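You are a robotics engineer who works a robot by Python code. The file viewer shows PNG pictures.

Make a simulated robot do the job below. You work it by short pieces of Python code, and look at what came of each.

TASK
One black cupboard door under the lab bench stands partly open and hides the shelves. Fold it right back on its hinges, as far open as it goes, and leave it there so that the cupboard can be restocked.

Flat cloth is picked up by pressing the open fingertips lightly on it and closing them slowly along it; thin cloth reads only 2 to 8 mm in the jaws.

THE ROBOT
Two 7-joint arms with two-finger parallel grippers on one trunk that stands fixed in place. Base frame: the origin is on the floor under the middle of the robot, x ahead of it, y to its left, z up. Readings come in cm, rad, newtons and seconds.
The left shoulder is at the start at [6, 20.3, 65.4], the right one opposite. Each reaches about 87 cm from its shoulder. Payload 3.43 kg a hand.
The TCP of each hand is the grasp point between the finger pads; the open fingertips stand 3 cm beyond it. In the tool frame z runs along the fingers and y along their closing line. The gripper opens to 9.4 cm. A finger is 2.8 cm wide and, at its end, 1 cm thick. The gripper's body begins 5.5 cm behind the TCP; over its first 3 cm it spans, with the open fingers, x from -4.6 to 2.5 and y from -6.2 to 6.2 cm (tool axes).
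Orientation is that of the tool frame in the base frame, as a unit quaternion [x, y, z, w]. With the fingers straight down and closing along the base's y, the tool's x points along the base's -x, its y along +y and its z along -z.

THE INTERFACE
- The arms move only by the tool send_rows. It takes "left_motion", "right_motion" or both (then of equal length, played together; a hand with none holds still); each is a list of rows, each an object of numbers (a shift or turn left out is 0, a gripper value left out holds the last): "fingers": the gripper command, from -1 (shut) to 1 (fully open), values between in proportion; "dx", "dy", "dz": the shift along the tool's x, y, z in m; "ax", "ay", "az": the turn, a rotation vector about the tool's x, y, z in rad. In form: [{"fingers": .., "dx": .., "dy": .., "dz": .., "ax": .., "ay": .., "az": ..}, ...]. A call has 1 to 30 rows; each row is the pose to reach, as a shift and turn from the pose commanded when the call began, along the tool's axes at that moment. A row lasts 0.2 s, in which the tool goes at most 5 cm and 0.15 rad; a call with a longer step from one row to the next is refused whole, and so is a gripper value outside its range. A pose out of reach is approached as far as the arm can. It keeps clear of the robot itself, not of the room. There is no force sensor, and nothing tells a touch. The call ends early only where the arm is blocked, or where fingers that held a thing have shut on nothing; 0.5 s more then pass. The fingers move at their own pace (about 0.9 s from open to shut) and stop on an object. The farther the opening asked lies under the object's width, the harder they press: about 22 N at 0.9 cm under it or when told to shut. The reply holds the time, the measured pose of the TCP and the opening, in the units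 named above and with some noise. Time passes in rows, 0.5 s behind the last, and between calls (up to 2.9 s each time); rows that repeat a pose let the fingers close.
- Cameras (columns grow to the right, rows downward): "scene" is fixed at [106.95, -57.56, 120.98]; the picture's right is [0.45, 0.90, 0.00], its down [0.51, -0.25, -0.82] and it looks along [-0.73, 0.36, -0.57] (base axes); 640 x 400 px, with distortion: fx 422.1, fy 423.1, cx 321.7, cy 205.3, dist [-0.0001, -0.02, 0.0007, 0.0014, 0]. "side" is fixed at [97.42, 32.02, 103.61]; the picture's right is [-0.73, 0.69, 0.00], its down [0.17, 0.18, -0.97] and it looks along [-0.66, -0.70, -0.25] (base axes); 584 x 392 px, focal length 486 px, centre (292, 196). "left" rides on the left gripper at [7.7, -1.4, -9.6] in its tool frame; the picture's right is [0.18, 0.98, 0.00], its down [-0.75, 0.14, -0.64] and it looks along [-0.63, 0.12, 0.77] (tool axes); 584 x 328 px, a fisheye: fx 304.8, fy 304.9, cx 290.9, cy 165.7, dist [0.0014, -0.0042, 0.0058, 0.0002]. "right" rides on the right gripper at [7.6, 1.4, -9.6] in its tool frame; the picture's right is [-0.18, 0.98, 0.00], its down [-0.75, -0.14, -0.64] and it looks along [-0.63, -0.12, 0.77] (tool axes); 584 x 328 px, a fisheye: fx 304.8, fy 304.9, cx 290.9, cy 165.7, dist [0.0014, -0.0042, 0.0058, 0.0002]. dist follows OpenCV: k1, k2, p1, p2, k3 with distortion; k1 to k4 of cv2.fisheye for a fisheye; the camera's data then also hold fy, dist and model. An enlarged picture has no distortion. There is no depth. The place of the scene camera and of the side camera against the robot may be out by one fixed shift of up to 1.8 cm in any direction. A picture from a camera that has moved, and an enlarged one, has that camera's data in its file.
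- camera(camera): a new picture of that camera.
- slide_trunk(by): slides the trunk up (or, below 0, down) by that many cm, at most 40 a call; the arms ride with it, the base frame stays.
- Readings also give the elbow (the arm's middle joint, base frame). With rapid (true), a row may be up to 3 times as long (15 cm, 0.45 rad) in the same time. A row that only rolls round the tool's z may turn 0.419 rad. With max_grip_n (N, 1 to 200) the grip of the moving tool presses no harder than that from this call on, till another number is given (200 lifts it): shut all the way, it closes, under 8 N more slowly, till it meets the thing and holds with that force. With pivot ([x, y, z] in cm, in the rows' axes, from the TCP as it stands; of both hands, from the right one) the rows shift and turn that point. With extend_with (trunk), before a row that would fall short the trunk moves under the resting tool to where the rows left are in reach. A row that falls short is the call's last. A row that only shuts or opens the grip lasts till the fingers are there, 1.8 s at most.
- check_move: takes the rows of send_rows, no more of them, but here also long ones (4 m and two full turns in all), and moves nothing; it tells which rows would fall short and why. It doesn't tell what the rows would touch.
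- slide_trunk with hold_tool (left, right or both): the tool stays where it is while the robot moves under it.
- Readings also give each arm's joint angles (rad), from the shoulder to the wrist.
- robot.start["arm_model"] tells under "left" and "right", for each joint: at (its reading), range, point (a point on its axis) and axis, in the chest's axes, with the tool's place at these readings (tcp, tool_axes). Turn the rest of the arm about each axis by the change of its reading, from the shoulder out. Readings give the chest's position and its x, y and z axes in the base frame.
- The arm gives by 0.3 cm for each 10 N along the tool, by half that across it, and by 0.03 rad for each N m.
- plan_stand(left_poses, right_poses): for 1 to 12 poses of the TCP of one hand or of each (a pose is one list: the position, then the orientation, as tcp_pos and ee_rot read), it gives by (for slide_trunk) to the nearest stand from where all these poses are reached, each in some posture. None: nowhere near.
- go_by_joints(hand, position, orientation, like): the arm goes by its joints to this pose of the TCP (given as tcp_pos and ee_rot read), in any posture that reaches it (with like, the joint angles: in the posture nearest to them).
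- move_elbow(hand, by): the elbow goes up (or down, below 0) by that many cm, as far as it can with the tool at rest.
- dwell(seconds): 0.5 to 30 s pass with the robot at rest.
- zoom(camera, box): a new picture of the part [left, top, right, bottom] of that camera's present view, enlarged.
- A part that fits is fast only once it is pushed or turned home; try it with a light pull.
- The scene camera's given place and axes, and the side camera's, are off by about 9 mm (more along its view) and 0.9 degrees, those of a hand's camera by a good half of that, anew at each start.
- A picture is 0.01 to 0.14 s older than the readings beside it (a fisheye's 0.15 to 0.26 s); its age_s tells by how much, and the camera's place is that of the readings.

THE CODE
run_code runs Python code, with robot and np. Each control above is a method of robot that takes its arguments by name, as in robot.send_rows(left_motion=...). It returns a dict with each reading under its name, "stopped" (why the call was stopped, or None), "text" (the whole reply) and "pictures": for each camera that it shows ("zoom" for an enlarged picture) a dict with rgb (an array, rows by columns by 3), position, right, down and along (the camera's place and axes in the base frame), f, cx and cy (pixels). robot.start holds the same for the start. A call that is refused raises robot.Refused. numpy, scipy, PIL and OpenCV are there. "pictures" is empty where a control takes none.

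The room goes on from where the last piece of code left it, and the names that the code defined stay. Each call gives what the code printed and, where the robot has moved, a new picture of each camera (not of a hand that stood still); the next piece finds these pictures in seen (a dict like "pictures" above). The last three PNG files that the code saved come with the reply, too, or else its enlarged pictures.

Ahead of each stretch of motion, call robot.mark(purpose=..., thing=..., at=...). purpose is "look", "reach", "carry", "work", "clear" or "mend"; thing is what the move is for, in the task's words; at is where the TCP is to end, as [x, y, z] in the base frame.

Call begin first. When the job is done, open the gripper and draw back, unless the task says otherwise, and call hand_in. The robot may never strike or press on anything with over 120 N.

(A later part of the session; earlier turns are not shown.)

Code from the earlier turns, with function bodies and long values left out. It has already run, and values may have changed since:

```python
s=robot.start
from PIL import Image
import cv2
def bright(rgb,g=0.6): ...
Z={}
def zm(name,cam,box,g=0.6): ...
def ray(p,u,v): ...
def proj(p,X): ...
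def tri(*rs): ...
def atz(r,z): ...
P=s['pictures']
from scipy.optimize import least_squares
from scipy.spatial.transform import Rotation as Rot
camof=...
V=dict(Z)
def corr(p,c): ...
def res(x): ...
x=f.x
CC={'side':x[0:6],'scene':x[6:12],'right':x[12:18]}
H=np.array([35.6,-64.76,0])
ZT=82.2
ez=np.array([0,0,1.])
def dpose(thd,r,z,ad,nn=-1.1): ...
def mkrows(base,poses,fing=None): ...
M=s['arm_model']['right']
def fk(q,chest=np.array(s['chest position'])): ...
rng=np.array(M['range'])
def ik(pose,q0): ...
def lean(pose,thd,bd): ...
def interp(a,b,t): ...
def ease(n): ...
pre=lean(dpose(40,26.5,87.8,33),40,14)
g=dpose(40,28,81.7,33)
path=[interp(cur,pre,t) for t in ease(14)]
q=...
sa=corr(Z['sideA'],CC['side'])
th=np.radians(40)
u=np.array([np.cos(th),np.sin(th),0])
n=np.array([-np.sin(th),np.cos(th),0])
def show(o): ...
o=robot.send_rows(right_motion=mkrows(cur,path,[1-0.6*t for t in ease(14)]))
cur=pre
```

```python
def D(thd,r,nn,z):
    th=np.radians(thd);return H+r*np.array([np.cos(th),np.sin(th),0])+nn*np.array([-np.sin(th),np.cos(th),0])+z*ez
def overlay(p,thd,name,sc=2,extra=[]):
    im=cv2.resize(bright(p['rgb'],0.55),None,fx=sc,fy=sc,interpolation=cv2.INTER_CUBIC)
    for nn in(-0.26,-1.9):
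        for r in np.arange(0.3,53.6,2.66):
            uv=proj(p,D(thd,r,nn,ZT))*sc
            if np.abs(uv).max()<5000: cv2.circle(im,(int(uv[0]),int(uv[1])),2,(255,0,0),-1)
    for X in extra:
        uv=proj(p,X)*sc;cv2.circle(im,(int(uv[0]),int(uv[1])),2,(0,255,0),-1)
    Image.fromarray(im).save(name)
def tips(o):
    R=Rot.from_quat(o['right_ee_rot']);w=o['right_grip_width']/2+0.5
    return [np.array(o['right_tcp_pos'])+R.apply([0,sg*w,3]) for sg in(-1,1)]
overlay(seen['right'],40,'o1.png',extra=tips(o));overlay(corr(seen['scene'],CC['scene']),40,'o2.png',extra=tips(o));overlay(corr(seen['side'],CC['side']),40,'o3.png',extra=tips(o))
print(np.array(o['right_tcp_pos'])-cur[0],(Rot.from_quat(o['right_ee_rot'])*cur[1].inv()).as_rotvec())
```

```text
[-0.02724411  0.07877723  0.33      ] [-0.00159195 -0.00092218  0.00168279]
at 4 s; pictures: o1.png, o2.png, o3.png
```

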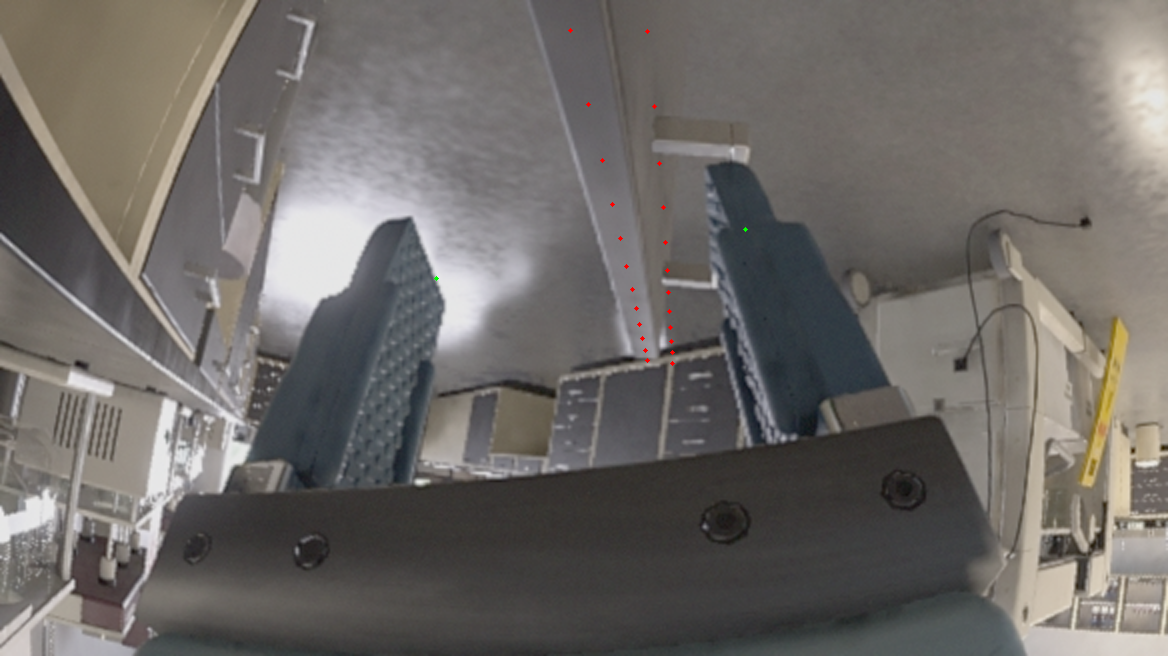

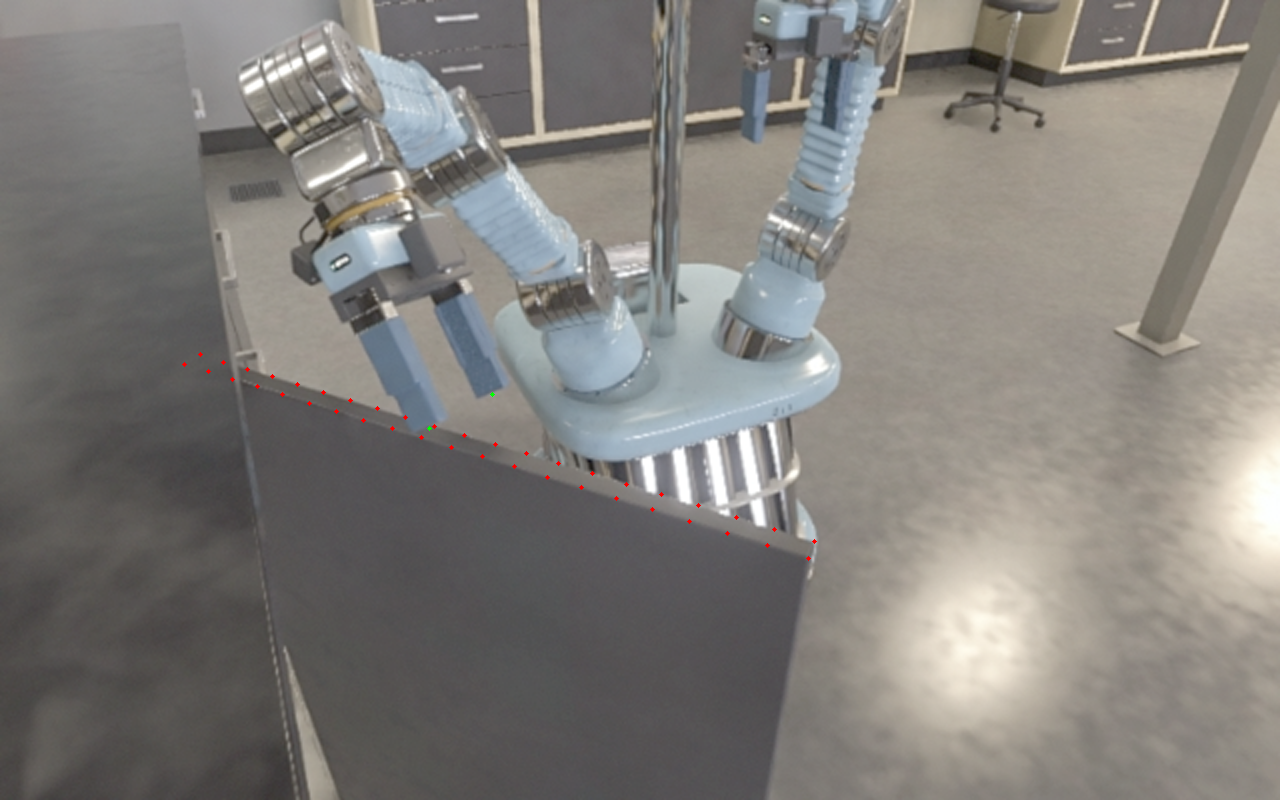

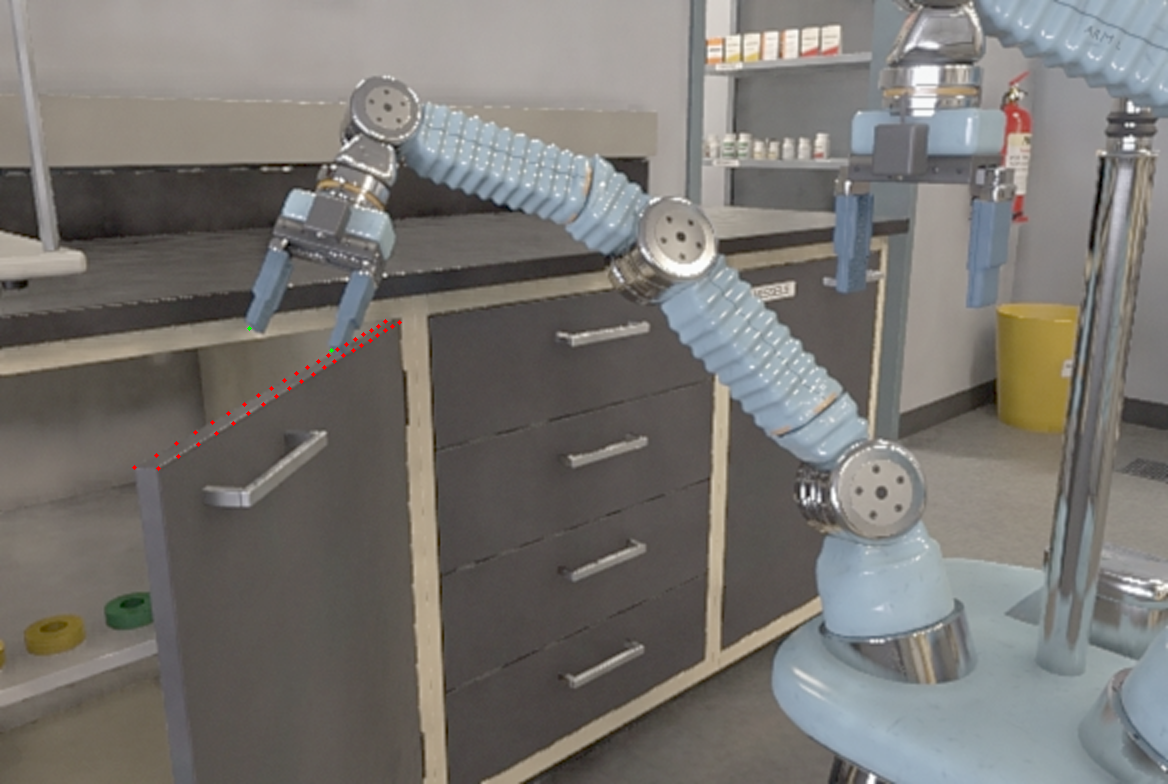

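```python
o_pre=o;S1=dict(seen)
zm('r1','right',[170,0,420,200],0.5)
zm('side1','side',[100,80,230,190])
zm('scene1','scene',[140,110,300,230])
```

```text
r1 (584, 584, 3) {'position': array([ 46.26, -54.31,  91.32]), 'right': array([-0.5098,  0.8486, -0.1414]), 'down': array([0.1561, 0.253 , 0.9547]), 'along': array([ 0.846 ,  0.4646, -0.2615]), 'f': 598.5, 'cx': 280.9, 'cy': 450.1, 'age_s': 0.178}
side1 (392, 584, 3) {'position': array([ 97.42,  32.02, 103.61]), 'right': array([-0.7278,  0.6858,  0.    ]), 'down': array([ 0.1716,  0.1821, -0.9682]), 'along': array([-0.664 , -0.7046, -0.2502]), 'f': 1730.3, 'cx': 744.6, 'cy': 413.4, 'age_s': 0.094}
scene1 (397, 640, 3) {'position': array([106.95, -57.56, 120.98]), 'right': array([0.445 , 0.8955, 0.    ]), 'down': array([ 0.5126, -0.2548, -0.82  ]), 'along': array([-0.7343,  0.3649, -0.5724]), 'f': 1394.9, 'cx': 657.0, 'cy': 315.2, 'age_s': 0.112}
at 4 s; pictures: r1.png, side1.png, scene1.png
```

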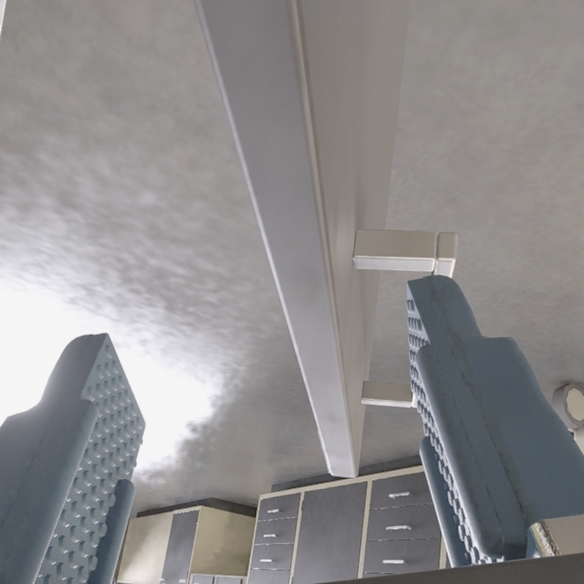

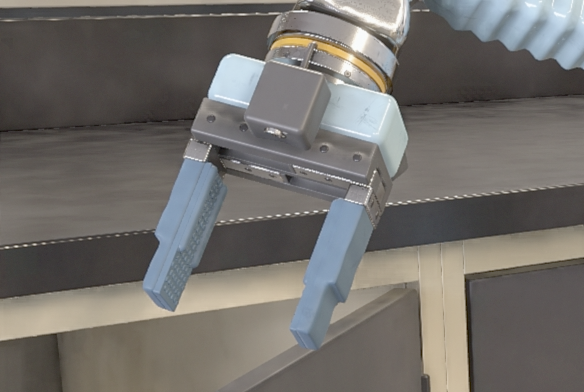

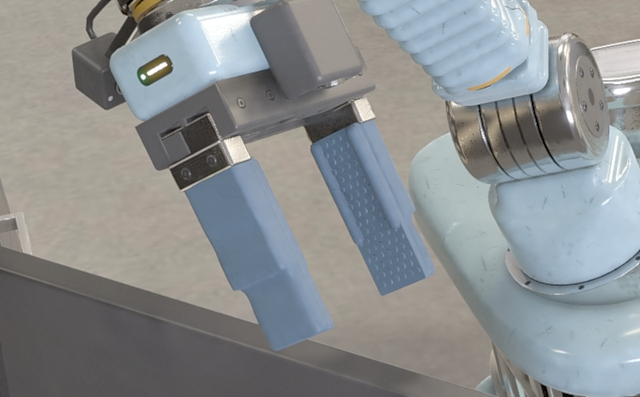

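```python
V.update(Z);camof.update({'r1':'right','side1':'side','scene1':'scene'})
corr0=corr
def corr(p,c,hand=None):
    if np.linalg.norm(p['position']-P['side']['position'])>1 and np.linalg.norm(p['position']-P['scene']['position'])>1:
        B=np.c_[p['right'],p['down'],p['along']];c=np.r_[B@c[:3],B@c[3:]]
    return corr0(p,c)
def res2(x):
    r=list(res(x[:34]));ft,fw=x[34:]
    C={'side':x[0:6],'scene':x[6:12],'right':x[12:18]}
    hx,hy,th,L,zt,zb,t,off=x[18:26]
    u=np.array([np.cos(th),np.sin(th),0]);n=np.array([-np.sin(th),np.cos(th),0]);Hh=np.array([hx,hy,0])
    Dd=lambda r,nn,z:Hh+r*u+nn*n+z*ez
    r=r[16:]
    def ob(v,X,uv,sig):
        p=corr(V[v],C[camof[v]]);r.extend((proj(p,X)-uv)/sig)
    def ln(v,A,B,uv,sig):
        p=corr(V[v],C[camof[v]]);o,d=ray(p,*uv);nn=np.cross(A-o,B-o);nn/=np.linalg.norm(nn);r.append(nn@d*p['f']/sig)
    z=94.68-ft
    ob('sideE',[23.2,-35.5,z],(205,356),2);ob('sideE',[23.2,-25.1,z],(318,366),2)
    ob('sideF',[31.21,-7.83,z],(170,303),3);ob('sideF',[31.21,2.57,z],(402,330),3)
    ob('sceneD',[23.2,-35.5,z],(82,221),2);ob('sceneD',[23.2,-25.1,z],(215,203),2)
    ob('sceneD',[31.21,-7.83,z],(462,203),2);ob('sceneD',[31.21,2.57,z],(574,188),2)
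    R=Rot.from_quat(o_pre['right_ee_rot']);T=lambda v:np.array([56.58,-48.52,88.0])+R.apply(v)
    w=3.35
    ob('r1',T([fw,-w,ft]),(106,333),5);ob('r1',T([-fw,-w,ft]),(145,425),5);ob('r1',T([fw,w,ft]),(407,281),5)
    ob('side1',T([0,-w-.5,ft]),(159,298),3);ob('side1',T([0,w+.5,ft]),(304,338),3)
    ob('scene1',T([fw,w,ft]),(383,296),3);ob('scene1',T([-fw,w,ft]),(428,276),3);ob('scene1',T([0,-w-.5,ft]),(304,338),3)
    ob('r1',Dd(L,-off,zt),(358,477),2);ob('r1',Dd(L,-off-t,zt),(330,474),2)
    ln('r1',Dd(0,-off,zt),Dd(L,-off,zt),(298,0),3);ln('r1',Dd(0,-off-t,zt),Dd(L,-off-t,zt),(194,0),3)
    r.append((ft-3)/0.4);r.append((fw-1.3)/0.3)
    return np.array(r)
f=least_squares(res2,np.r_[x[:34],3,1.3]);x=f.x
sd=np.sqrt(np.diag(np.linalg.inv(f.jac.T@f.jac)))
print(x[:18].reshape(3,6).round(3))
for n_,a,b in zip('hx,hy,th,L,zt,zb,t,off,r0,k1,k2,k3,k4,dx,dy,dz,ft,fw'.split(','),x[18:],sd[18:]):print(n_,round(a,3),round(b,3))
print(np.degrees(x[20]),f.fun.round(1))
CC={'side':x[0:6],'scene':x[6:12],'right':x[12:18]}
```

```text
[[ 1.043  0.571 -0.234  0.002 -0.    -0.003]
 [ 0.576 -0.941 -0.766  0.01  -0.009  0.007]
 [ 0.448  0.264  0.119 -0.004  0.005  0.003]]
hx 35.835 0.152
hy -64.775 0.183
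th 0.695 0.003
L 53.379 0.218
zt 82.299 0.181
zb 13.777 0.568
t 1.604 0.05
off 0.297 0.16
r0 0.213 0.079
k1 76.376 0.233
k2 69.558 0.26
k3 26.933 0.482
k4 19.727 0.632
dx 31.842 0.171
dy -64.926 0.259
dz 82.264 0.246
ft 2.679 0.204
fw 1.374 0.068
39.825336439407536 [-0.2  0.4  0.1 -1.3  0.  -0.6 -0.2  1.3 -0.1  0.1  0.   0.1 -0.1 -0.2
 -0.2 -0.5  0.2 -0.1 -0.5 -0.4  0.1  0.1 -0.1 -0.1  0.1 -0.3  0.6  1.1
 -0.2  0.6  0.1 -0.2  0.1  0.5 -0.6  0.2  0.3 -0.8 -0.6 -0.5  0.2  1.2
  0.6 -0.3  0.2 -0.  -0.3  0.6 -1.  -0.9  1.  -0.9  0.7  1.5  0.9  0.4
 -0.6  0.8  0.5  0.6 -1.2  0.2  0.1  0.2 -0.2 -0.2  0.4  1.3 -0.6  0.3
 -0.4  0.1  0.4 -0.9 -0.2  0.6  0.1  0.6  0.3 -0.8  0.1 -0.3  0.5 -0.6
  0.4 -0.8  0.1 -0.7  0.5  0.5  0.2 -1.1 -0.4  0.7 -0.1 -0.5  0.8 -0.8
  0.2]
at 4 s; pictures: none, as the robot has not moved
```

```python
H=np.array([35.83,-64.78,0]);ZT=82.3
RG,ZG,AG=28,81.5,33
g=dpose(39.8,RG,ZG,AG)
ps=[interp(cur,g,t) for t in ease(6)]+[g]
rows=mkrows(cur,ps,[0.4,0.4,0.4,0.3,0.15,0.0,-1])
print(robot.check_move(right_motion=rows)['text'])
robot.mark(purpose='reach',thing='top edge of the black cupboard door',at=[float(v) for v in g[0].round(1)])
o=robot.send_rows(right_motion=rows,max_grip_n=15);show(o);cur=g
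def err(o):
    e=cur[1].inv().apply(np.array(o['right_tcp_pos'])-cur[0]);a=(cur[1].inv()*Rot.from_quat(o['right_ee_rot'])).as_rotvec()
    print('err tool',e.round(2),a.round(3),'grip',o['right_grip_width'],o['stopped']);return e,a
err(o)
```

```text
every row is in reach
{'stopped': None, 'time_s': 7.0, 'right_tcp_pos': [57.82, -47.64, 81.81], 'right_ee_rot': [-0.332, 0.9, 0.096, 0.265], 'right_grip_width': 2.28, 'right_joint angles': [0.579, 0.522, 0.316, 0.668, 0.019, 1.576, -1.115], 'right_elbow': [23.44, -39.19, 88.4], "right joints allow a turn about the tool's z of": [4.189, -1.92], 'chest position': [0.1, -0.03, 65.35]}
err tool [-0.06  0.19 -0.33] [-0.003  0.004 -0.011] grip 2.28 None
at 7 s; pictures: scene, right, side
```

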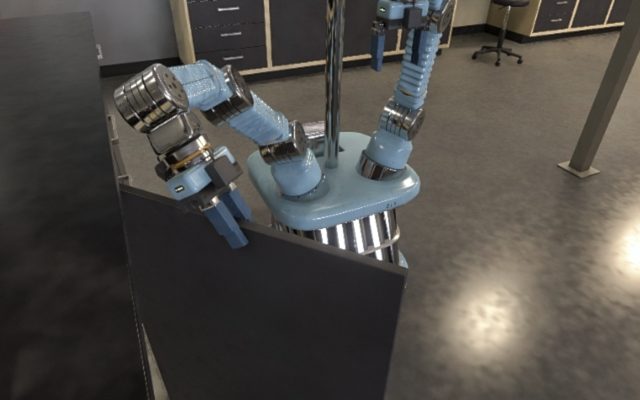

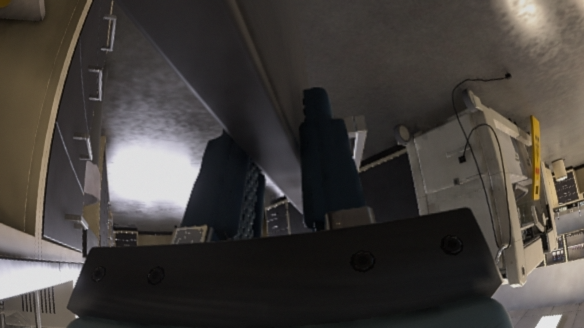

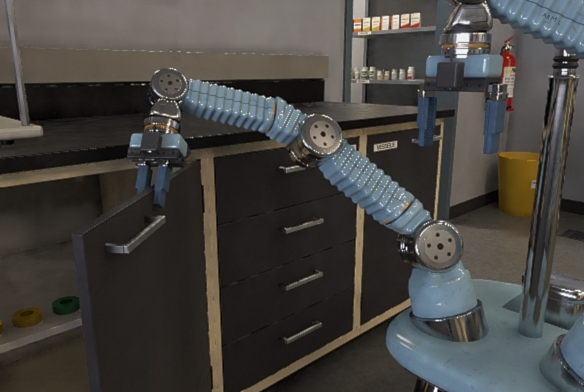

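```python
zm('r2','right',[150,50,420,260],0.45)
zm('side2','side',[110,130,210,220])
zm('scene2','scene',[150,150,290,260])
r_=robot.camera(camera='right');print(r_['text'])
```

```text
r2 (584, 584, 3) {'position': array([ 48.01, -54.1 ,  85.47]), 'right': array([-0.5187,  0.8493,  0.0975]), 'down': array([0.3062, 0.0781, 0.9488]), 'along': array([ 0.7983,  0.522 , -0.3005]), 'f': 582.8, 'cx': 306.5, 'cy': 317.0, 'age_s': 0.163}
side2 (392, 584, 3) {'position': array([ 97.42,  32.02, 103.61]), 'right': array([-0.7278,  0.6858,  0.    ]), 'down': array([ 0.1716,  0.1821, -0.9682]), 'along': array([-0.664 , -0.7046, -0.2502]), 'f': 2114.8, 'cx': 866.9, 'cy': 287.5, 'age_s': 0.112}
scene2 (397, 640, 3) {'position': array([106.95, -57.56, 120.98]), 'right': array([0.445 , 0.8955, 0.    ]), 'down': array([ 0.5126, -0.2548, -0.82  ]), 'along': array([-0.7343,  0.3649, -0.5724]), 'f': 1523.0, 'cx': 687.8, 'cy': 199.5, 'age_s': 0.097}
taken
at 7 s; pictures: r2.png, side2.png, scene2.png
```

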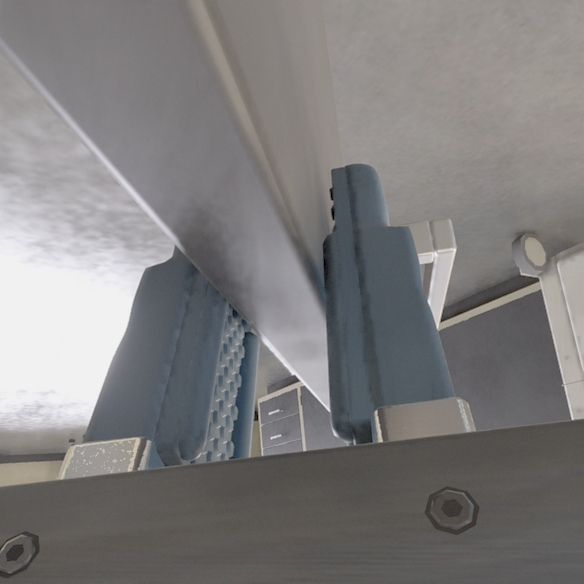

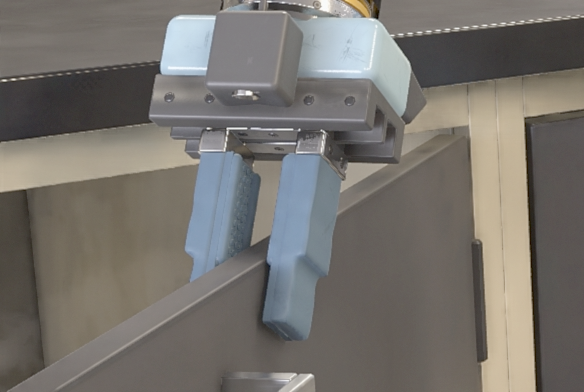

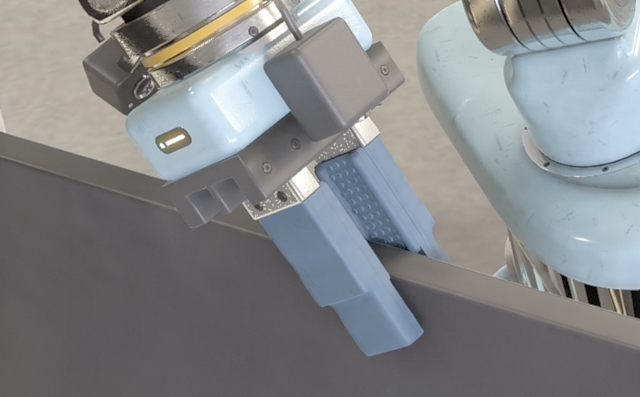

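```python
ang=39.8
def swing(to,n):
    global cur,ang,o
    ps=[dpose(ang+(to-ang)*t,RG,ZG,AG) for t in ease(n)]
    robot.mark(purpose='work',thing='black cupboard door',at=[float(v) for v in ps[-1][0].round(1)])
    o=robot.send_rows(right_motion=mkrows(cur,ps));cur=ps[-1];ang=to
    print(to,o['time_s'],end=' ');return err(o)
swing(82,16);show(o)
```

```text
82 10.6 err tool [ 0.18  0.05 -0.31] [ 0.001  0.001 -0.006] grip 2.28 None
{'stopped': None, 'time_s': 10.6, 'right_tcp_pos': [40.72, -37.51, 81.66], 'right_ee_rot': [-0.631, 0.722, 0.185, 0.215], 'right_grip_width': 2.28, 'right_joint angles': [0.845, 0.045, 0.447, 1.415, 0.215, 1.698, -1.824], 'right_elbow': [10.18, -34.31, 96.41], "right joints allow a turn about the tool's z of": [4.712, -1.222], 'chest position': [0.03, -0.12, 65.37]}
at 11 s; pictures: scene, right, side
```

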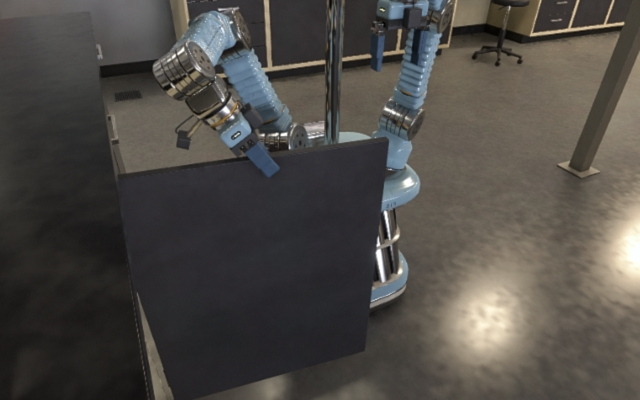

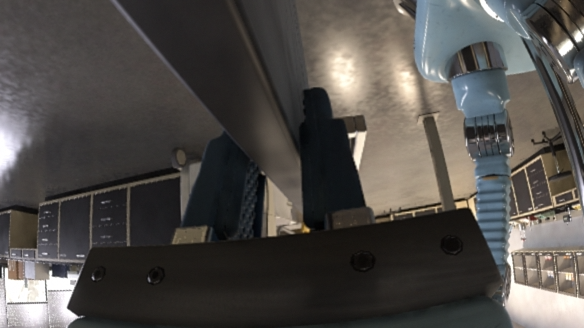

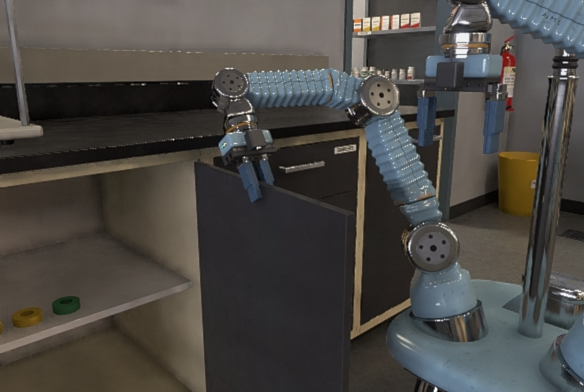

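```python
def dang(cam,uv,nn,pic=None):
    p=corr(pic or seen[cam],CC[cam])
    f=least_squares(lambda t:proj(p,D(t[0],53.4,nn,ZT))-uv,[ang]);return round(f.x[0],2),f.fun.round(1)
print(dang('side',(348,213),-1.9),dang('scene',(388,140),-1.9))
sc=corr(seen['scene'],CC['scene'])
for z in (0,5,10,15):print(z,[atz(ray(sc,*uv),z)[:2].tolist() for uv in [(371,306),(400,293),(408,272),(371,298)]])
# plate outline from two cameras
sc=corr(Z['sceneC'],CC['scene']);sdD=corr(Z['sideD'],CC['side'])
for z in (42,43,44,45):
  pts=[atz(ray(sc,*uv),z) for uv in [(178,185),(210,235),(255,257),(300,255)]]+[atz(ray(sdD,*uv),z) for uv in [(181,285),(195,322),(215,340),(300,390)]]
  print(z,[(p[:2].round(0).tolist(),round(float(np.linalg.norm((p-H)[:2]))),round(float(np.degrees(np.arctan2((p-H)[1],(p-H)[0]))))) for p in pts])
zm('scene3','scene',[330,120,450,330],0.6)
```

```text
(np.float64(82.75), array([0.5, 2.3])) (np.float64(82.93), array([ 0.8, -0.7]))
0 [[20.48, 6.09], [19.71, 19.55], [11.59, 29.07], [17.12, 8.15]]
5 [[24.1, 3.4], [23.36, 16.3], [15.58, 25.43], [20.88, 5.38]]
10 [[27.72, 0.71], [27.02, 13.06], [19.57, 21.79], [24.64, 2.6]]
15 [[31.34, -1.97], [30.67, 9.81], [23.56, 18.15], [28.4, -0.17]]
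42 [([-7.0, -25.0], 59, 137), ([8.0, -25.0], 48, 125), ([16.0, -21.0], 48, 114), ([19.0, -15.0], 53, 109), ([12.0, -26.0], 45, 121), ([17.0, -21.0], 48, 113), ([18.0, -17.0], 51, 110), ([19.0, -7.0], 60, 106)]
43 [([-6.0, -25.0], 57, 136), ([10.0, -25.0], 47, 124), ([17.0, -21.0], 47, 113), ([20.0, -15.0], 52, 108), ([14.0, -25.0], 46, 119), ([18.0, -20.0], 48, 111), ([20.0, -16.0], 51, 108), ([21.0, -6.0], 61, 105)]
44 [([-4.0, -26.0], 56, 136), ([11.0, -26.0], 46, 123), ([19.0, -22.0], 46, 112), ([21.0, -16.0], 51, 107), ([15.0, -24.0], 46, 117), ([20.0, -19.0], 49, 109), ([21.0, -16.0], 51, 107), ([22.0, -6.0], 61, 103)]
45 [([-3.0, -26.0], 55, 135), ([12.0, -26.0], 45, 122), ([20.0, -22.0], 45, 111), ([22.0, -16.0], 50, 106), ([16.0, -23.0], 46, 115), ([21.0, -18.0], 49, 107), ([22.0, -15.0], 52, 105), ([23.0, -5.0], 61, 102)]
scene3 (397, 640, 3) {'position': array([106.95, -57.56, 120.98]), 'right': array([0.445 , 0.8955, 0.    ]), 'down': array([ 0.5126, -0.2548, -0.82  ]), 'along': array([-0.7343,  0.3649, -0.5724]), 'f': 799.4, 'cx': 190.7, 'cy': 161.1, 'age_s': 0.112}
at 11 s; pictures: scene3.png
```

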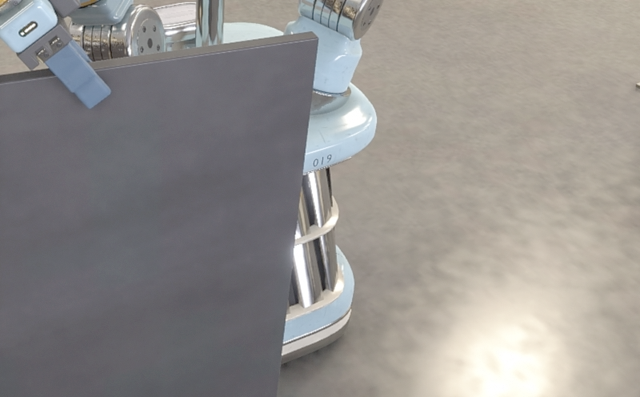

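```python
for to in (87.5,91.5,96,100.5):
    e,a=swing(to,4)
    if o['stopped'] or e[1]<-0.15 or o['right_grip_width']>2.42 or np.linalg.norm(a)>0.02: break
show(o)
```

```text
87.5 11.7 err tool [ 0.12  0.18 -0.41] [-0.002 -0.001 -0.003] grip 2.28 None
91.5 12.9 err tool [ 0.16  0.09 -0.28] [-0.001  0.001 -0.003] grip 2.28 None
96 14.0 err tool [ 0.18  0.2  -0.38] [-0.003  0.005 -0.005] grip 2.28 None
100.5 15.1 err tool [ 0.15  0.1  -0.35] [ 0.001  0.002 -0.006] grip 2.28 None
{'stopped': None, 'time_s': 15.1, 'right_tcp_pos': [31.77, -37.38, 81.71], 'right_ee_rot': [0.739, -0.611, -0.217, -0.182], 'right_grip_width': 2.28, 'right_joint angles': [0.88, -0.112, 0.347, 1.574, 0.178, 1.864, -2.243], 'right_elbow': [6.62, -31.22, 97.94], "right joints allow a turn about the tool's z of": [5.585, -0.698], 'chest position': [0.04, -0.12, 65.37]}
at 15 s; pictures: scene, right, side
```

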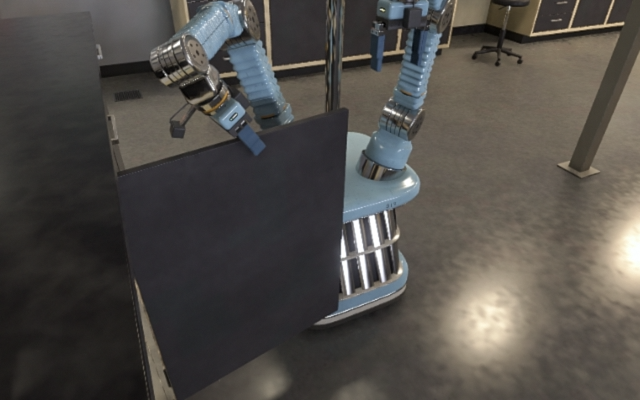

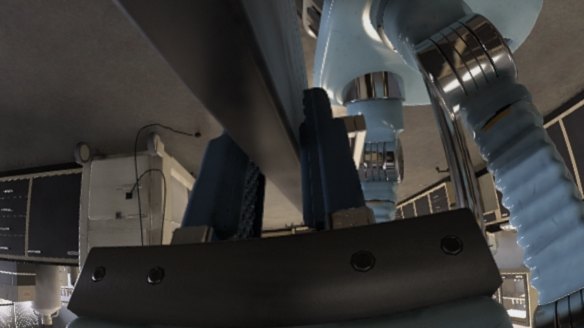

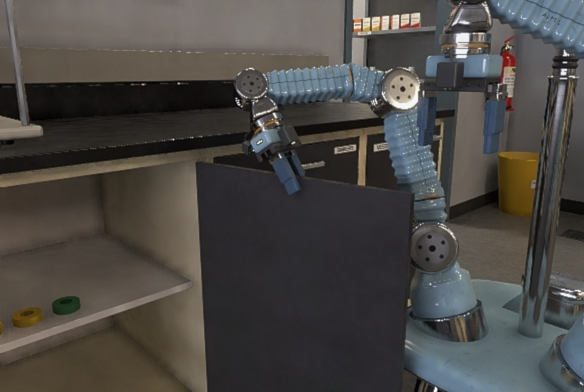

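```python
print(dang('side',(411,194),-1.9),dang('scene',(348,110),-1.9))
zm('r3','right',[260,0,440,140],0.5)
zm('side3','side',[360,170,520,392],0.6)
zm('scene3','scene',[280,170,430,340],0.6)
```

```text
(np.float64(100.85), array([1., 2.])) (np.float64(101.06), array([ 0.3, -0.5]))
r3 (584, 584, 3) {'position': array([ 32.5 , -49.19,  85.36]), 'right': array([-0.9946, -0.0305,  0.0995]), 'down': array([0.0856, 0.3041, 0.9488]), 'along': array([-0.0592,  0.9521, -0.2998]), 'f': 819.5, 'cx': 92.5, 'cy': 599.6, 'age_s': 0.192}
side3 (392, 584, 3) {'position': array([ 97.42,  32.02, 103.61]), 'right': array([-0.7278,  0.6858,  0.    ]), 'down': array([ 0.1716,  0.1821, -0.9682]), 'along': array([-0.664 , -0.7046, -0.2502]), 'f': 857.4, 'cx': 68.4, 'cy': 45.9, 'age_s': 0.109}
scene3 (397, 640, 3) {'position': array([106.95, -57.56, 120.98]), 'right': array([0.445 , 0.8955, 0.    ]), 'down': array([ 0.5126, -0.2548, -0.82  ]), 'along': array([-0.7343,  0.3649, -0.5724]), 'f': 987.6, 'cx': 242.1, 'cy': 82.2, 'age_s': 0.094}
at 15 s; pictures: r3.png, side3.png, scene3.png
```

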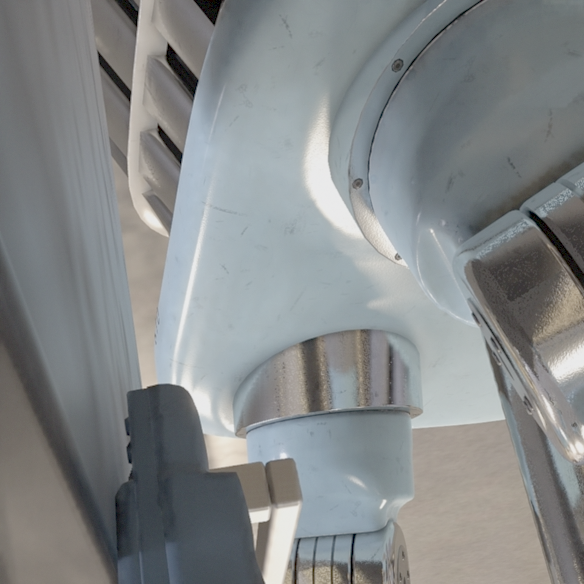

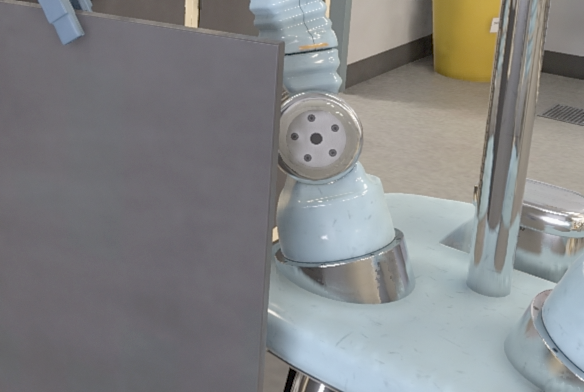

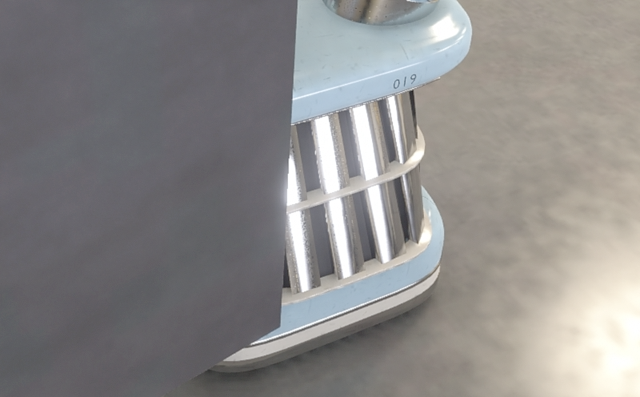

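```python
p=corr(Z['r3'],CC['right']);sc=corr(Z['scene3'],CC['scene'])
def pol(X):return (X[:2].round(1).tolist(),round(float(np.linalg.norm((X-H)[:2])),1),round(float(np.degrees(np.arctan2((X-H)[1],(X-H)[0]))),1))
print('019',tri(ray(p,156,330),ray(sc,405,80)))
for z in (41,43,45):print('plate',z,[pol(atz(ray(p,*uv),z)) for uv in [(222,10),(200,80),(183,150),(170,240),(157,330)]],[atz(ray(sc,*uv),z)[:2].round(1).tolist() for uv in [(293,110),(405,80)]])
for z in (22,25,28,31):print('ring',z,[pol(atz(ray(p,*uv),z)) for uv in [(138,0),(131,130),(128,190)]],[atz(ray(sc,*uv),z)[:2].round(1).tolist() for uv in [(288,210),(400,172)]])
print([proj(p,D(101,53.4,-0.3,z)).round() for z in (14,28,43,55)])
```

```text
019 (array([20.41,  9.33, 44.67]), [0.16, 0.16])
plate 41 [([18.9, -15.1], 52.5, 108.8), ([19.4, -10.8], 56.4, 106.9), ([19.8, -5.6], 61.4, 105.2), ([19.6, 2.9], 69.6, 103.5), ([19.4, 14.3], 80.8, 101.8)] [[15.5, -4.8], [16.0, 12.8]]
plate 43 [([19.5, -16.6], 50.9, 108.8), ([20.0, -12.5], 54.6, 106.8), ([20.3, -7.5], 59.3, 105.1), ([20.2, 0.6], 67.2, 103.5), ([19.9, 11.5], 77.9, 101.8)] [[17.8, -6.2], [18.3, 11.0]]
plate 45 [([20.1, -18.2], 49.2, 108.7), ([20.6, -14.2], 52.8, 106.8), ([20.9, -9.4], 57.3, 105.1), ([20.7, -1.7], 64.8, 103.5), ([20.5, 8.6], 75.0, 101.8)] [[20.2, -7.5], [20.6, 9.2]]
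ring 22 [([20.2, -1.8], 64.9, 103.9), ([19.8, 10.4], 76.8, 102.0), ([19.5, 17.5], 83.9, 101.2)] [[14.6, -4.2], [14.4, 15.4]]
ring 25 [([20.8, -4.0], 62.6, 103.9), ([20.4, 7.6], 74.0, 102.1), ([20.1, 14.4], 80.7, 101.2)] [[17.5, -5.9], [17.3, 13.2]]
ring 28 [([21.3, -6.2], 60.3, 103.9), ([21.0, 4.8], 71.1, 102.1), ([20.7, 11.3], 77.5, 101.2)] [[20.3, -7.5], [20.1, 10.9]]
ring 31 [([21.9, -8.5], 58.0, 103.9), ([21.5, 2.0], 68.2, 102.1), ([21.3, 8.1], 74.3, 101.3)] [[23.2, -9.2], [23.0, 8.6]]
[array([  55., -234.]), array([ 75., -92.]), array([100.,  88.]), array([123., 257.])]
at 15 s; pictures: none, as the robot has not moved
```

```python
e,a=swing(103.5,4);show(o)
zm('r3','right',[260,0,440,140],0.5)
zm('side3','side',[380,170,470,230],0.6)
```

```text
103.5 16.8 err tool [ 0.15 -0.6  -0.37] [ 0.017 -0.     0.012] grip 2.65 None
{'stopped': None, 'time_s': 16.8, 'right_tcp_pos': [31.02, -37.48, 81.73], 'right_ee_rot': [0.748, -0.6, -0.219, -0.181], 'right_grip_width': 2.65, 'right_joint angles': [0.88, -0.129, 0.33, 1.587, 0.169, 1.88, -2.295], 'right_elbow': [6.36, -30.7, 98.44], "right joints allow a turn about the tool's z of": [5.76, -0.698], 'chest position': [0.28, 0.03, 65.23]}
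r3 (584, 584, 3) {'position': array([ 32.19, -49.28,  85.5 ]), 'right': array([-0.9934, -0.0643,  0.0946]), 'down': array([0.0703, 0.3091, 0.9484]), 'along': array([-0.0903,  0.9489, -0.3026]), 'f': 819.5, 'cx': 92.5, 'cy': 599.6, 'age_s': 0.188}
side3 (392, 584, 3) {'position': array([ 97.42,  32.02, 103.61]), 'right': array([-0.7278,  0.6858,  0.    ]), 'down': array([ 0.1716,  0.1821, -0.9682]), 'along': array([-0.664 , -0.7046, -0.2502]), 'f': 3150.7, 'cx': -571.0, 'cy': 170.0, 'age_s': 0.084}
at 18 s; pictures: scene, right, side, r3.png, side3.png
```

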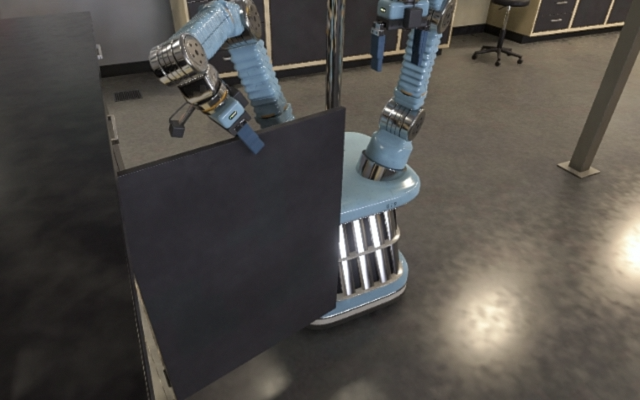

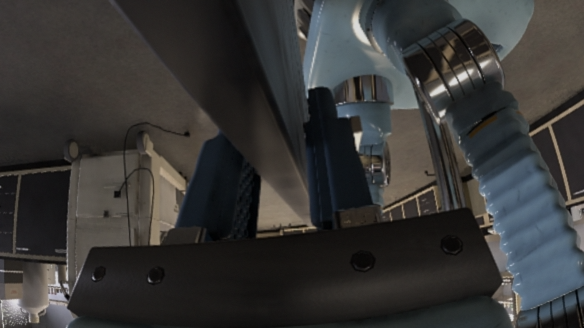

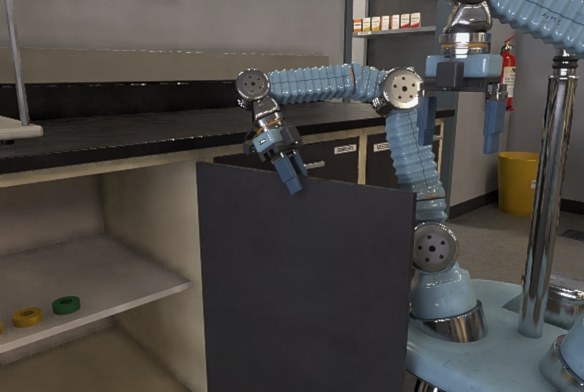

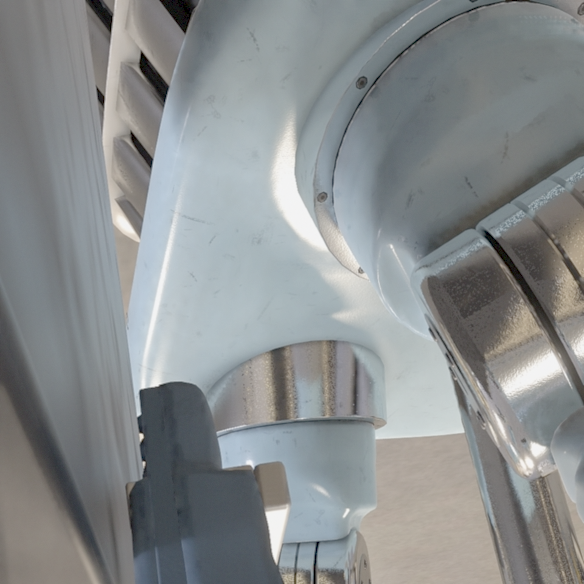

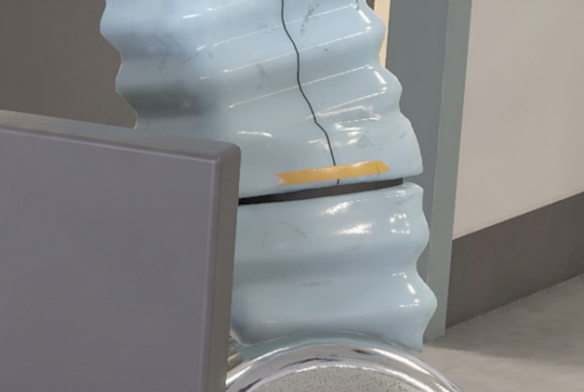

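```python
print('angle',dang('side',(218,156),-1.9,Z['side3']),dang('side',(239,146),-0.3,Z['side3']))
print('door tip',D(102,53.4,-0.3,14).round(1))
sc=corr(Z['scene3'],CC['scene'])
for z in (0,1.5):print('base',z,[atz(ray(sc,*uv),z)[:2].round(1).tolist() for uv in [(215,369),(240,372),(300,350),(400,312)]])
a0=cur;a1=dpose(102,RG,ZG,AG)
top=(a1[0]+np.array([0,0,9.]),a1[1])
end=lean((np.array([24.,-38.,96.]),a1[1]),102,12)
ps=[interp(a0,a1,t) for t in (0.15,0.45,0.8,1)]
for t in ease(9):
    p=(1-t)**3*a1[0]+3*t*(1-t)**2*top[0]+3*t*t*(1-t)*(top[0]+np.array([0,0,3.5]))+t**3*end[0]
    ps.append((p,interp(a1,end,t**1.5)[1]))
fg=[-0.5,-0.35,-0.1,0.2,0.5,0.8,1]+[1]*6
rows_out=mkrows(cur,ps,fg)
print([p[0].round(1).tolist() for p in ps])
print(robot.check_move(right_motion=rows_out)['text'])
zm('scene4','scene',[270,250,400,350],0.55)
```

```text
angle (np.float64(101.84), array([3.7, 7.4])) (np.float64(101.75), array([3.2, 6. ]))
door tip [ 25.  -12.5  14. ]
base 0 [[20.0, -18.5], [22.1, -15.4], [22.3, -5.3], [22.5, 12.8]]
base 1.5 [[21.1, -19.0], [23.2, -15.9], [23.4, -5.9], [23.6, 11.9]]
[[30.5, -37.3, 81.5], [30.7, -37.2, 81.5], [30.9, -37.2, 81.5], [31.1, -37.2, 81.5], [31.1, -37.2, 82.4], [31.1, -37.2, 84.7], [31.0, -37.2, 87.5], [30.6, -37.2, 90.2], [29.7, -37.3, 92.4], [28.2, -37.5, 94.1], [26.4, -37.7, 95.2], [24.7, -37.9, 95.8], [24.0, -38.0, 96.0]]
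right hand would fall short: row 8, 9, 10, 11, 12, 13 (row 8: joint 6 at its end (1 is at the shoulder); short by 2.0 cm and 0.017 rad; no clear posture reaches the last pose from here; it does with the tool turned by [0.07, -0.209, -0.14] rad about the base axes; with extend_with the robot looks for a place from which the rows are in reach)
scene4 (397, 640, 3) {'position': array([106.95, -57.56, 120.98]), 'right': array([0.445 , 0.8955, 0.    ]), 'down': array([ 0.5126, -0.2548, -0.82  ]), 'along': array([-0.7343,  0.3649, -0.5724]), 'f': 1678.6, 'cx': 267.3, 'cy': -177.2, 'age_s': 0.085}
at 20 s; pictures: scene, side, scene4.png
```

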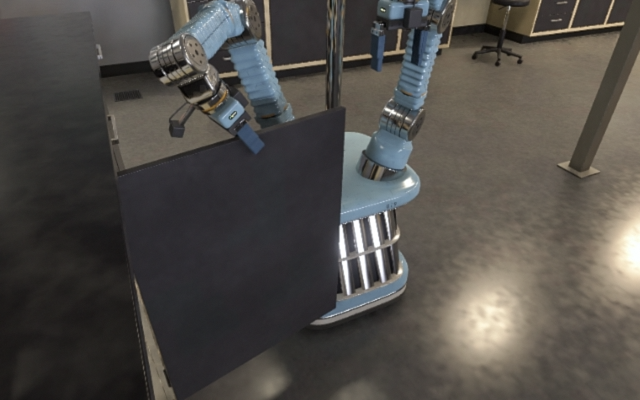

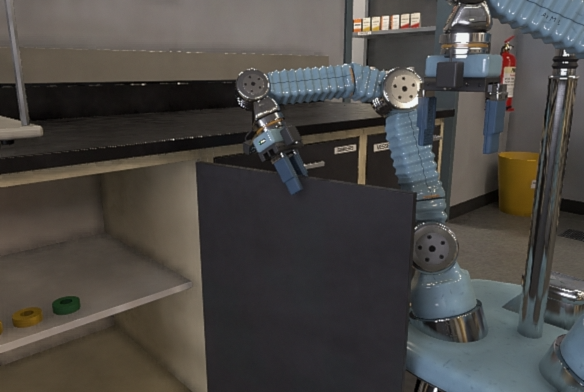

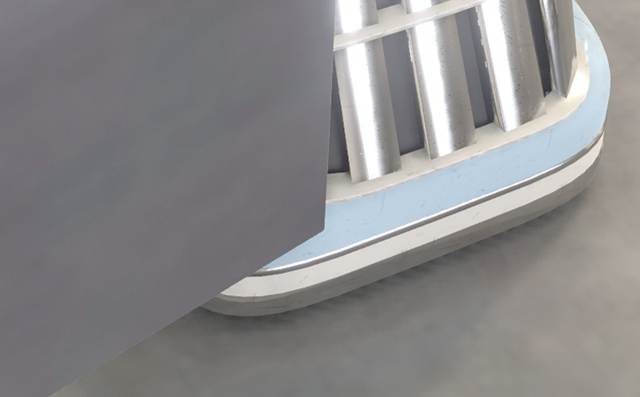

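```python
sc=corr(Z['scene4'],CC['scene'])
def atx(r,x_):
    o_,d=r;return (o_+d*(x_-o_[0])/d[0]).round(1)
for xx in (20.5,22.5,25):print(xx,[atx(ray(sc,*uv),xx).tolist() for uv in [(400,270),(400,244),(400,225),(400,185)]])
print('door corner',proj(sc,D(101.9,53.4,-1.9,13.8)))
# symmetry of the chrome stripe about y=0
for z in (5,7,9,11):print(z,[atz(ray(sc,*uv),z)[:2].round(1).tolist() for uv in [(250,274),(275,272),(310,261),(400,226),(500,186),(560,162),(590,143),(604,125)]])
zm('r4','right',[255,0,365,45],0.5)
end=lean(dpose(102,27,96,12,nn=5),102,14)
ps=[interp(a0,a1,t) for t in (0.15,0.45,0.8,1)]
for t in ease(9):
    p=(1-t)**3*a1[0]+3*t*(1-t)**2*top[0]+3*t*t*(1-t)*(top[0]+np.array([0,0,3.5]))+t**3*end[0]
    ps.append((p,interp(a1,end,t)[1]))
rows_out=mkrows(cur,ps,fg)
print(end[0],robot.check_move(right_motion=rows_out)['text'])
```

```text
20.5 [[20.5, -0.5, -3.4], [20.5, -0.7, 0.4], [20.5, -0.9, 3.0], [20.5, -1.2, 8.4]]
22.5 [[22.5, -1.8, -0.5], [22.5, -2.0, 3.1], [22.5, -2.2, 5.7], [22.5, -2.6, 11.0]]
25 [[25.0, -3.5, 3.0], [25.0, -3.7, 6.5], [25.0, -3.9, 9.1], [25.0, -4.2, 14.2]]
door corner [325.66183352 233.31884816]
5 [[21.2, -16.3], [21.9, -14.3], [22.2, -11.0], [22.1, -1.9], [21.9, 8.7], [21.8, 15.4], [21.0, 19.3], [19.6, 21.9]]
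7 [[22.7, -17.0], [23.4, -15.0], [23.6, -11.8], [23.6, -2.9], [23.4, 7.5], [23.2, 14.1], [22.4, 18.0], [21.1, 20.5]]
9 [[24.2, -17.8], [24.9, -15.8], [25.1, -12.6], [25.0, -3.9], [24.9, 6.4], [24.7, 12.8], [24.0, 16.6], [22.6, 19.1]]
11 [[25.7, -18.5], [26.4, -16.6], [26.6, -13.5], [26.5, -4.9], [26.4, 5.2], [26.2, 11.5], [25.5, 15.2], [24.2, 17.7]]
r4 (584, 584, 3) {'position': array([ 32.19, -49.28,  85.51]), 'right': array([-0.9934, -0.0647,  0.0945]), 'down': array([0.07  , 0.3095, 0.9483]), 'along': array([-0.0906,  0.9487, -0.303 ]), 'f': 1430.1, 'cx': 188.3, 'cy': 1033.0, 'age_s': 0.163}
[ 25.32564634 -39.40957323  96.        ] every row is in reach
at 22 s; pictures: scene, side, r4.png
```

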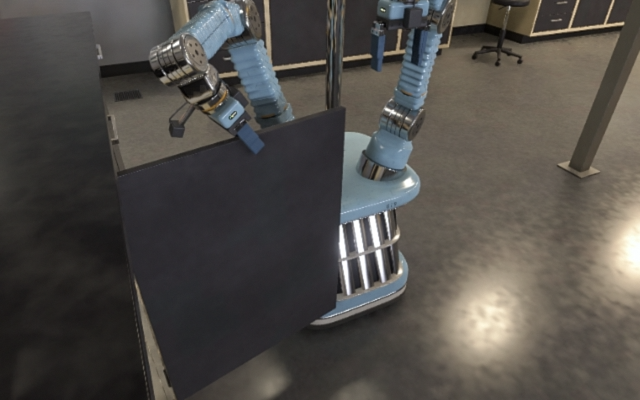

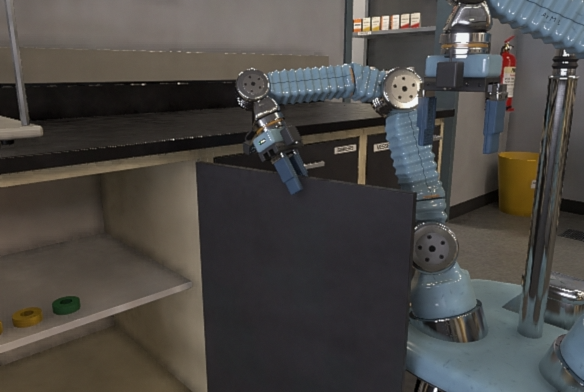

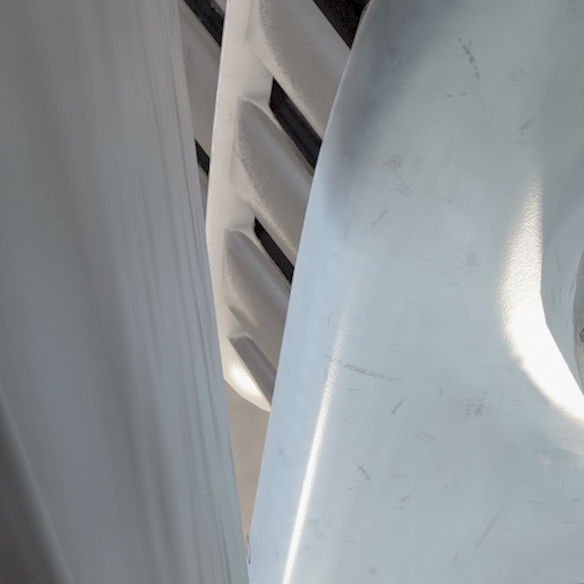

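```python
robot.mark(purpose='clear',thing='black cupboard door',at=[float(v) for v in end[0].round(1)])
o=robot.send_rows(right_motion=rows_out);cur=ps[-1];show(o)
zm('side5','side',[380,170,470,230],0.6)
```

```text
{'stopped': None, 'time_s': 25.9, 'right_tcp_pos': [25.27, -39.28, 96.22], 'right_ee_rot': [0.777, -0.61, -0.005, -0.157], 'right_grip_width': 9.38, 'right_joint angles': [0.642, -0.316, 0.154, 1.237, 0.059, 2.007, -2.304], 'right_elbow': [0.82, -27.4, 98.66], "right joints allow a turn about the tool's z of": [5.411, -0.873], 'chest position': [0.08, -0.02, 65.29]}
side5 (392, 584, 3) {'position': array([ 97.42,  32.02, 103.61]), 'right': array([-0.7278,  0.6858,  0.    ]), 'down': array([ 0.1716,  0.1821, -0.9682]), 'along': array([-0.664 , -0.7046, -0.2502]), 'f': 3150.7, 'cx': -571.0, 'cy': 170.0, 'age_s': 0.087}
at 26 s; pictures: scene, right, side, side5.png
```

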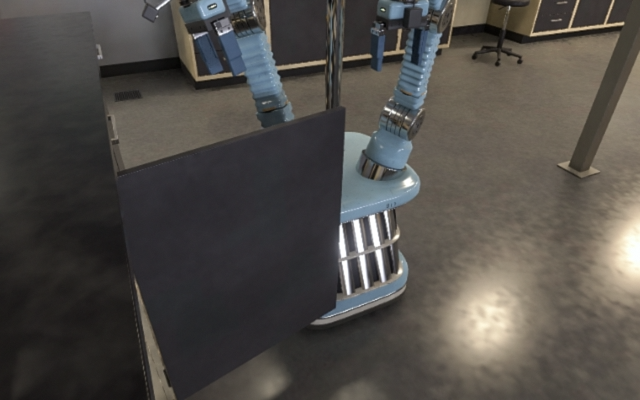

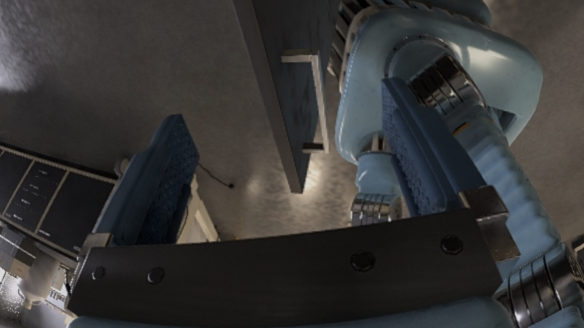

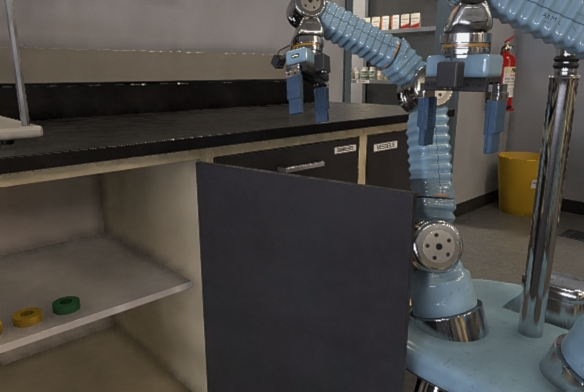

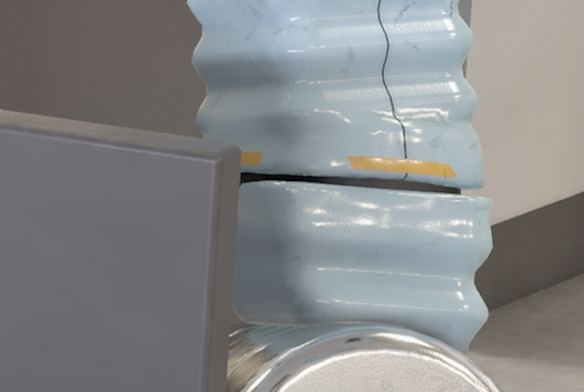

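```python
zm('r5','right',[290,0,400,110],0.45)
zm('side6','side',[380,170,470,230],0.6)
p=corr(Z['r5'],CC['right']);print([proj(p,D(101.8,53.4,-0.3,z)).round() for z in (13.8,28,44)])
```

```text
r5 (584, 584, 3) {'position': array([ 24.16, -49.39, 103.28]), 'right': array([-0.9799, -0.0281, -0.1973]), 'down': array([-0.1766,  0.5803,  0.795 ]), 'along': array([ 0.0922,  0.8139, -0.5737]), 'f': 1295.5, 'cx': 22.7, 'cy': 822.8, 'age_s': 0.171}
side6 (392, 584, 3) {'position': array([ 97.42,  32.02, 103.61]), 'right': array([-0.7278,  0.6858,  0.    ]), 'down': array([ 0.1716,  0.1821, -0.9682]), 'along': array([-0.664 , -0.7046, -0.2502]), 'f': 3150.7, 'cx': -571.0, 'cy': 170.0, 'age_s': 0.087}
[array([256.,  18.]), array([233., 129.]), array([201., 288.])]
at 26 s; pictures: r5.png, side6.png
```

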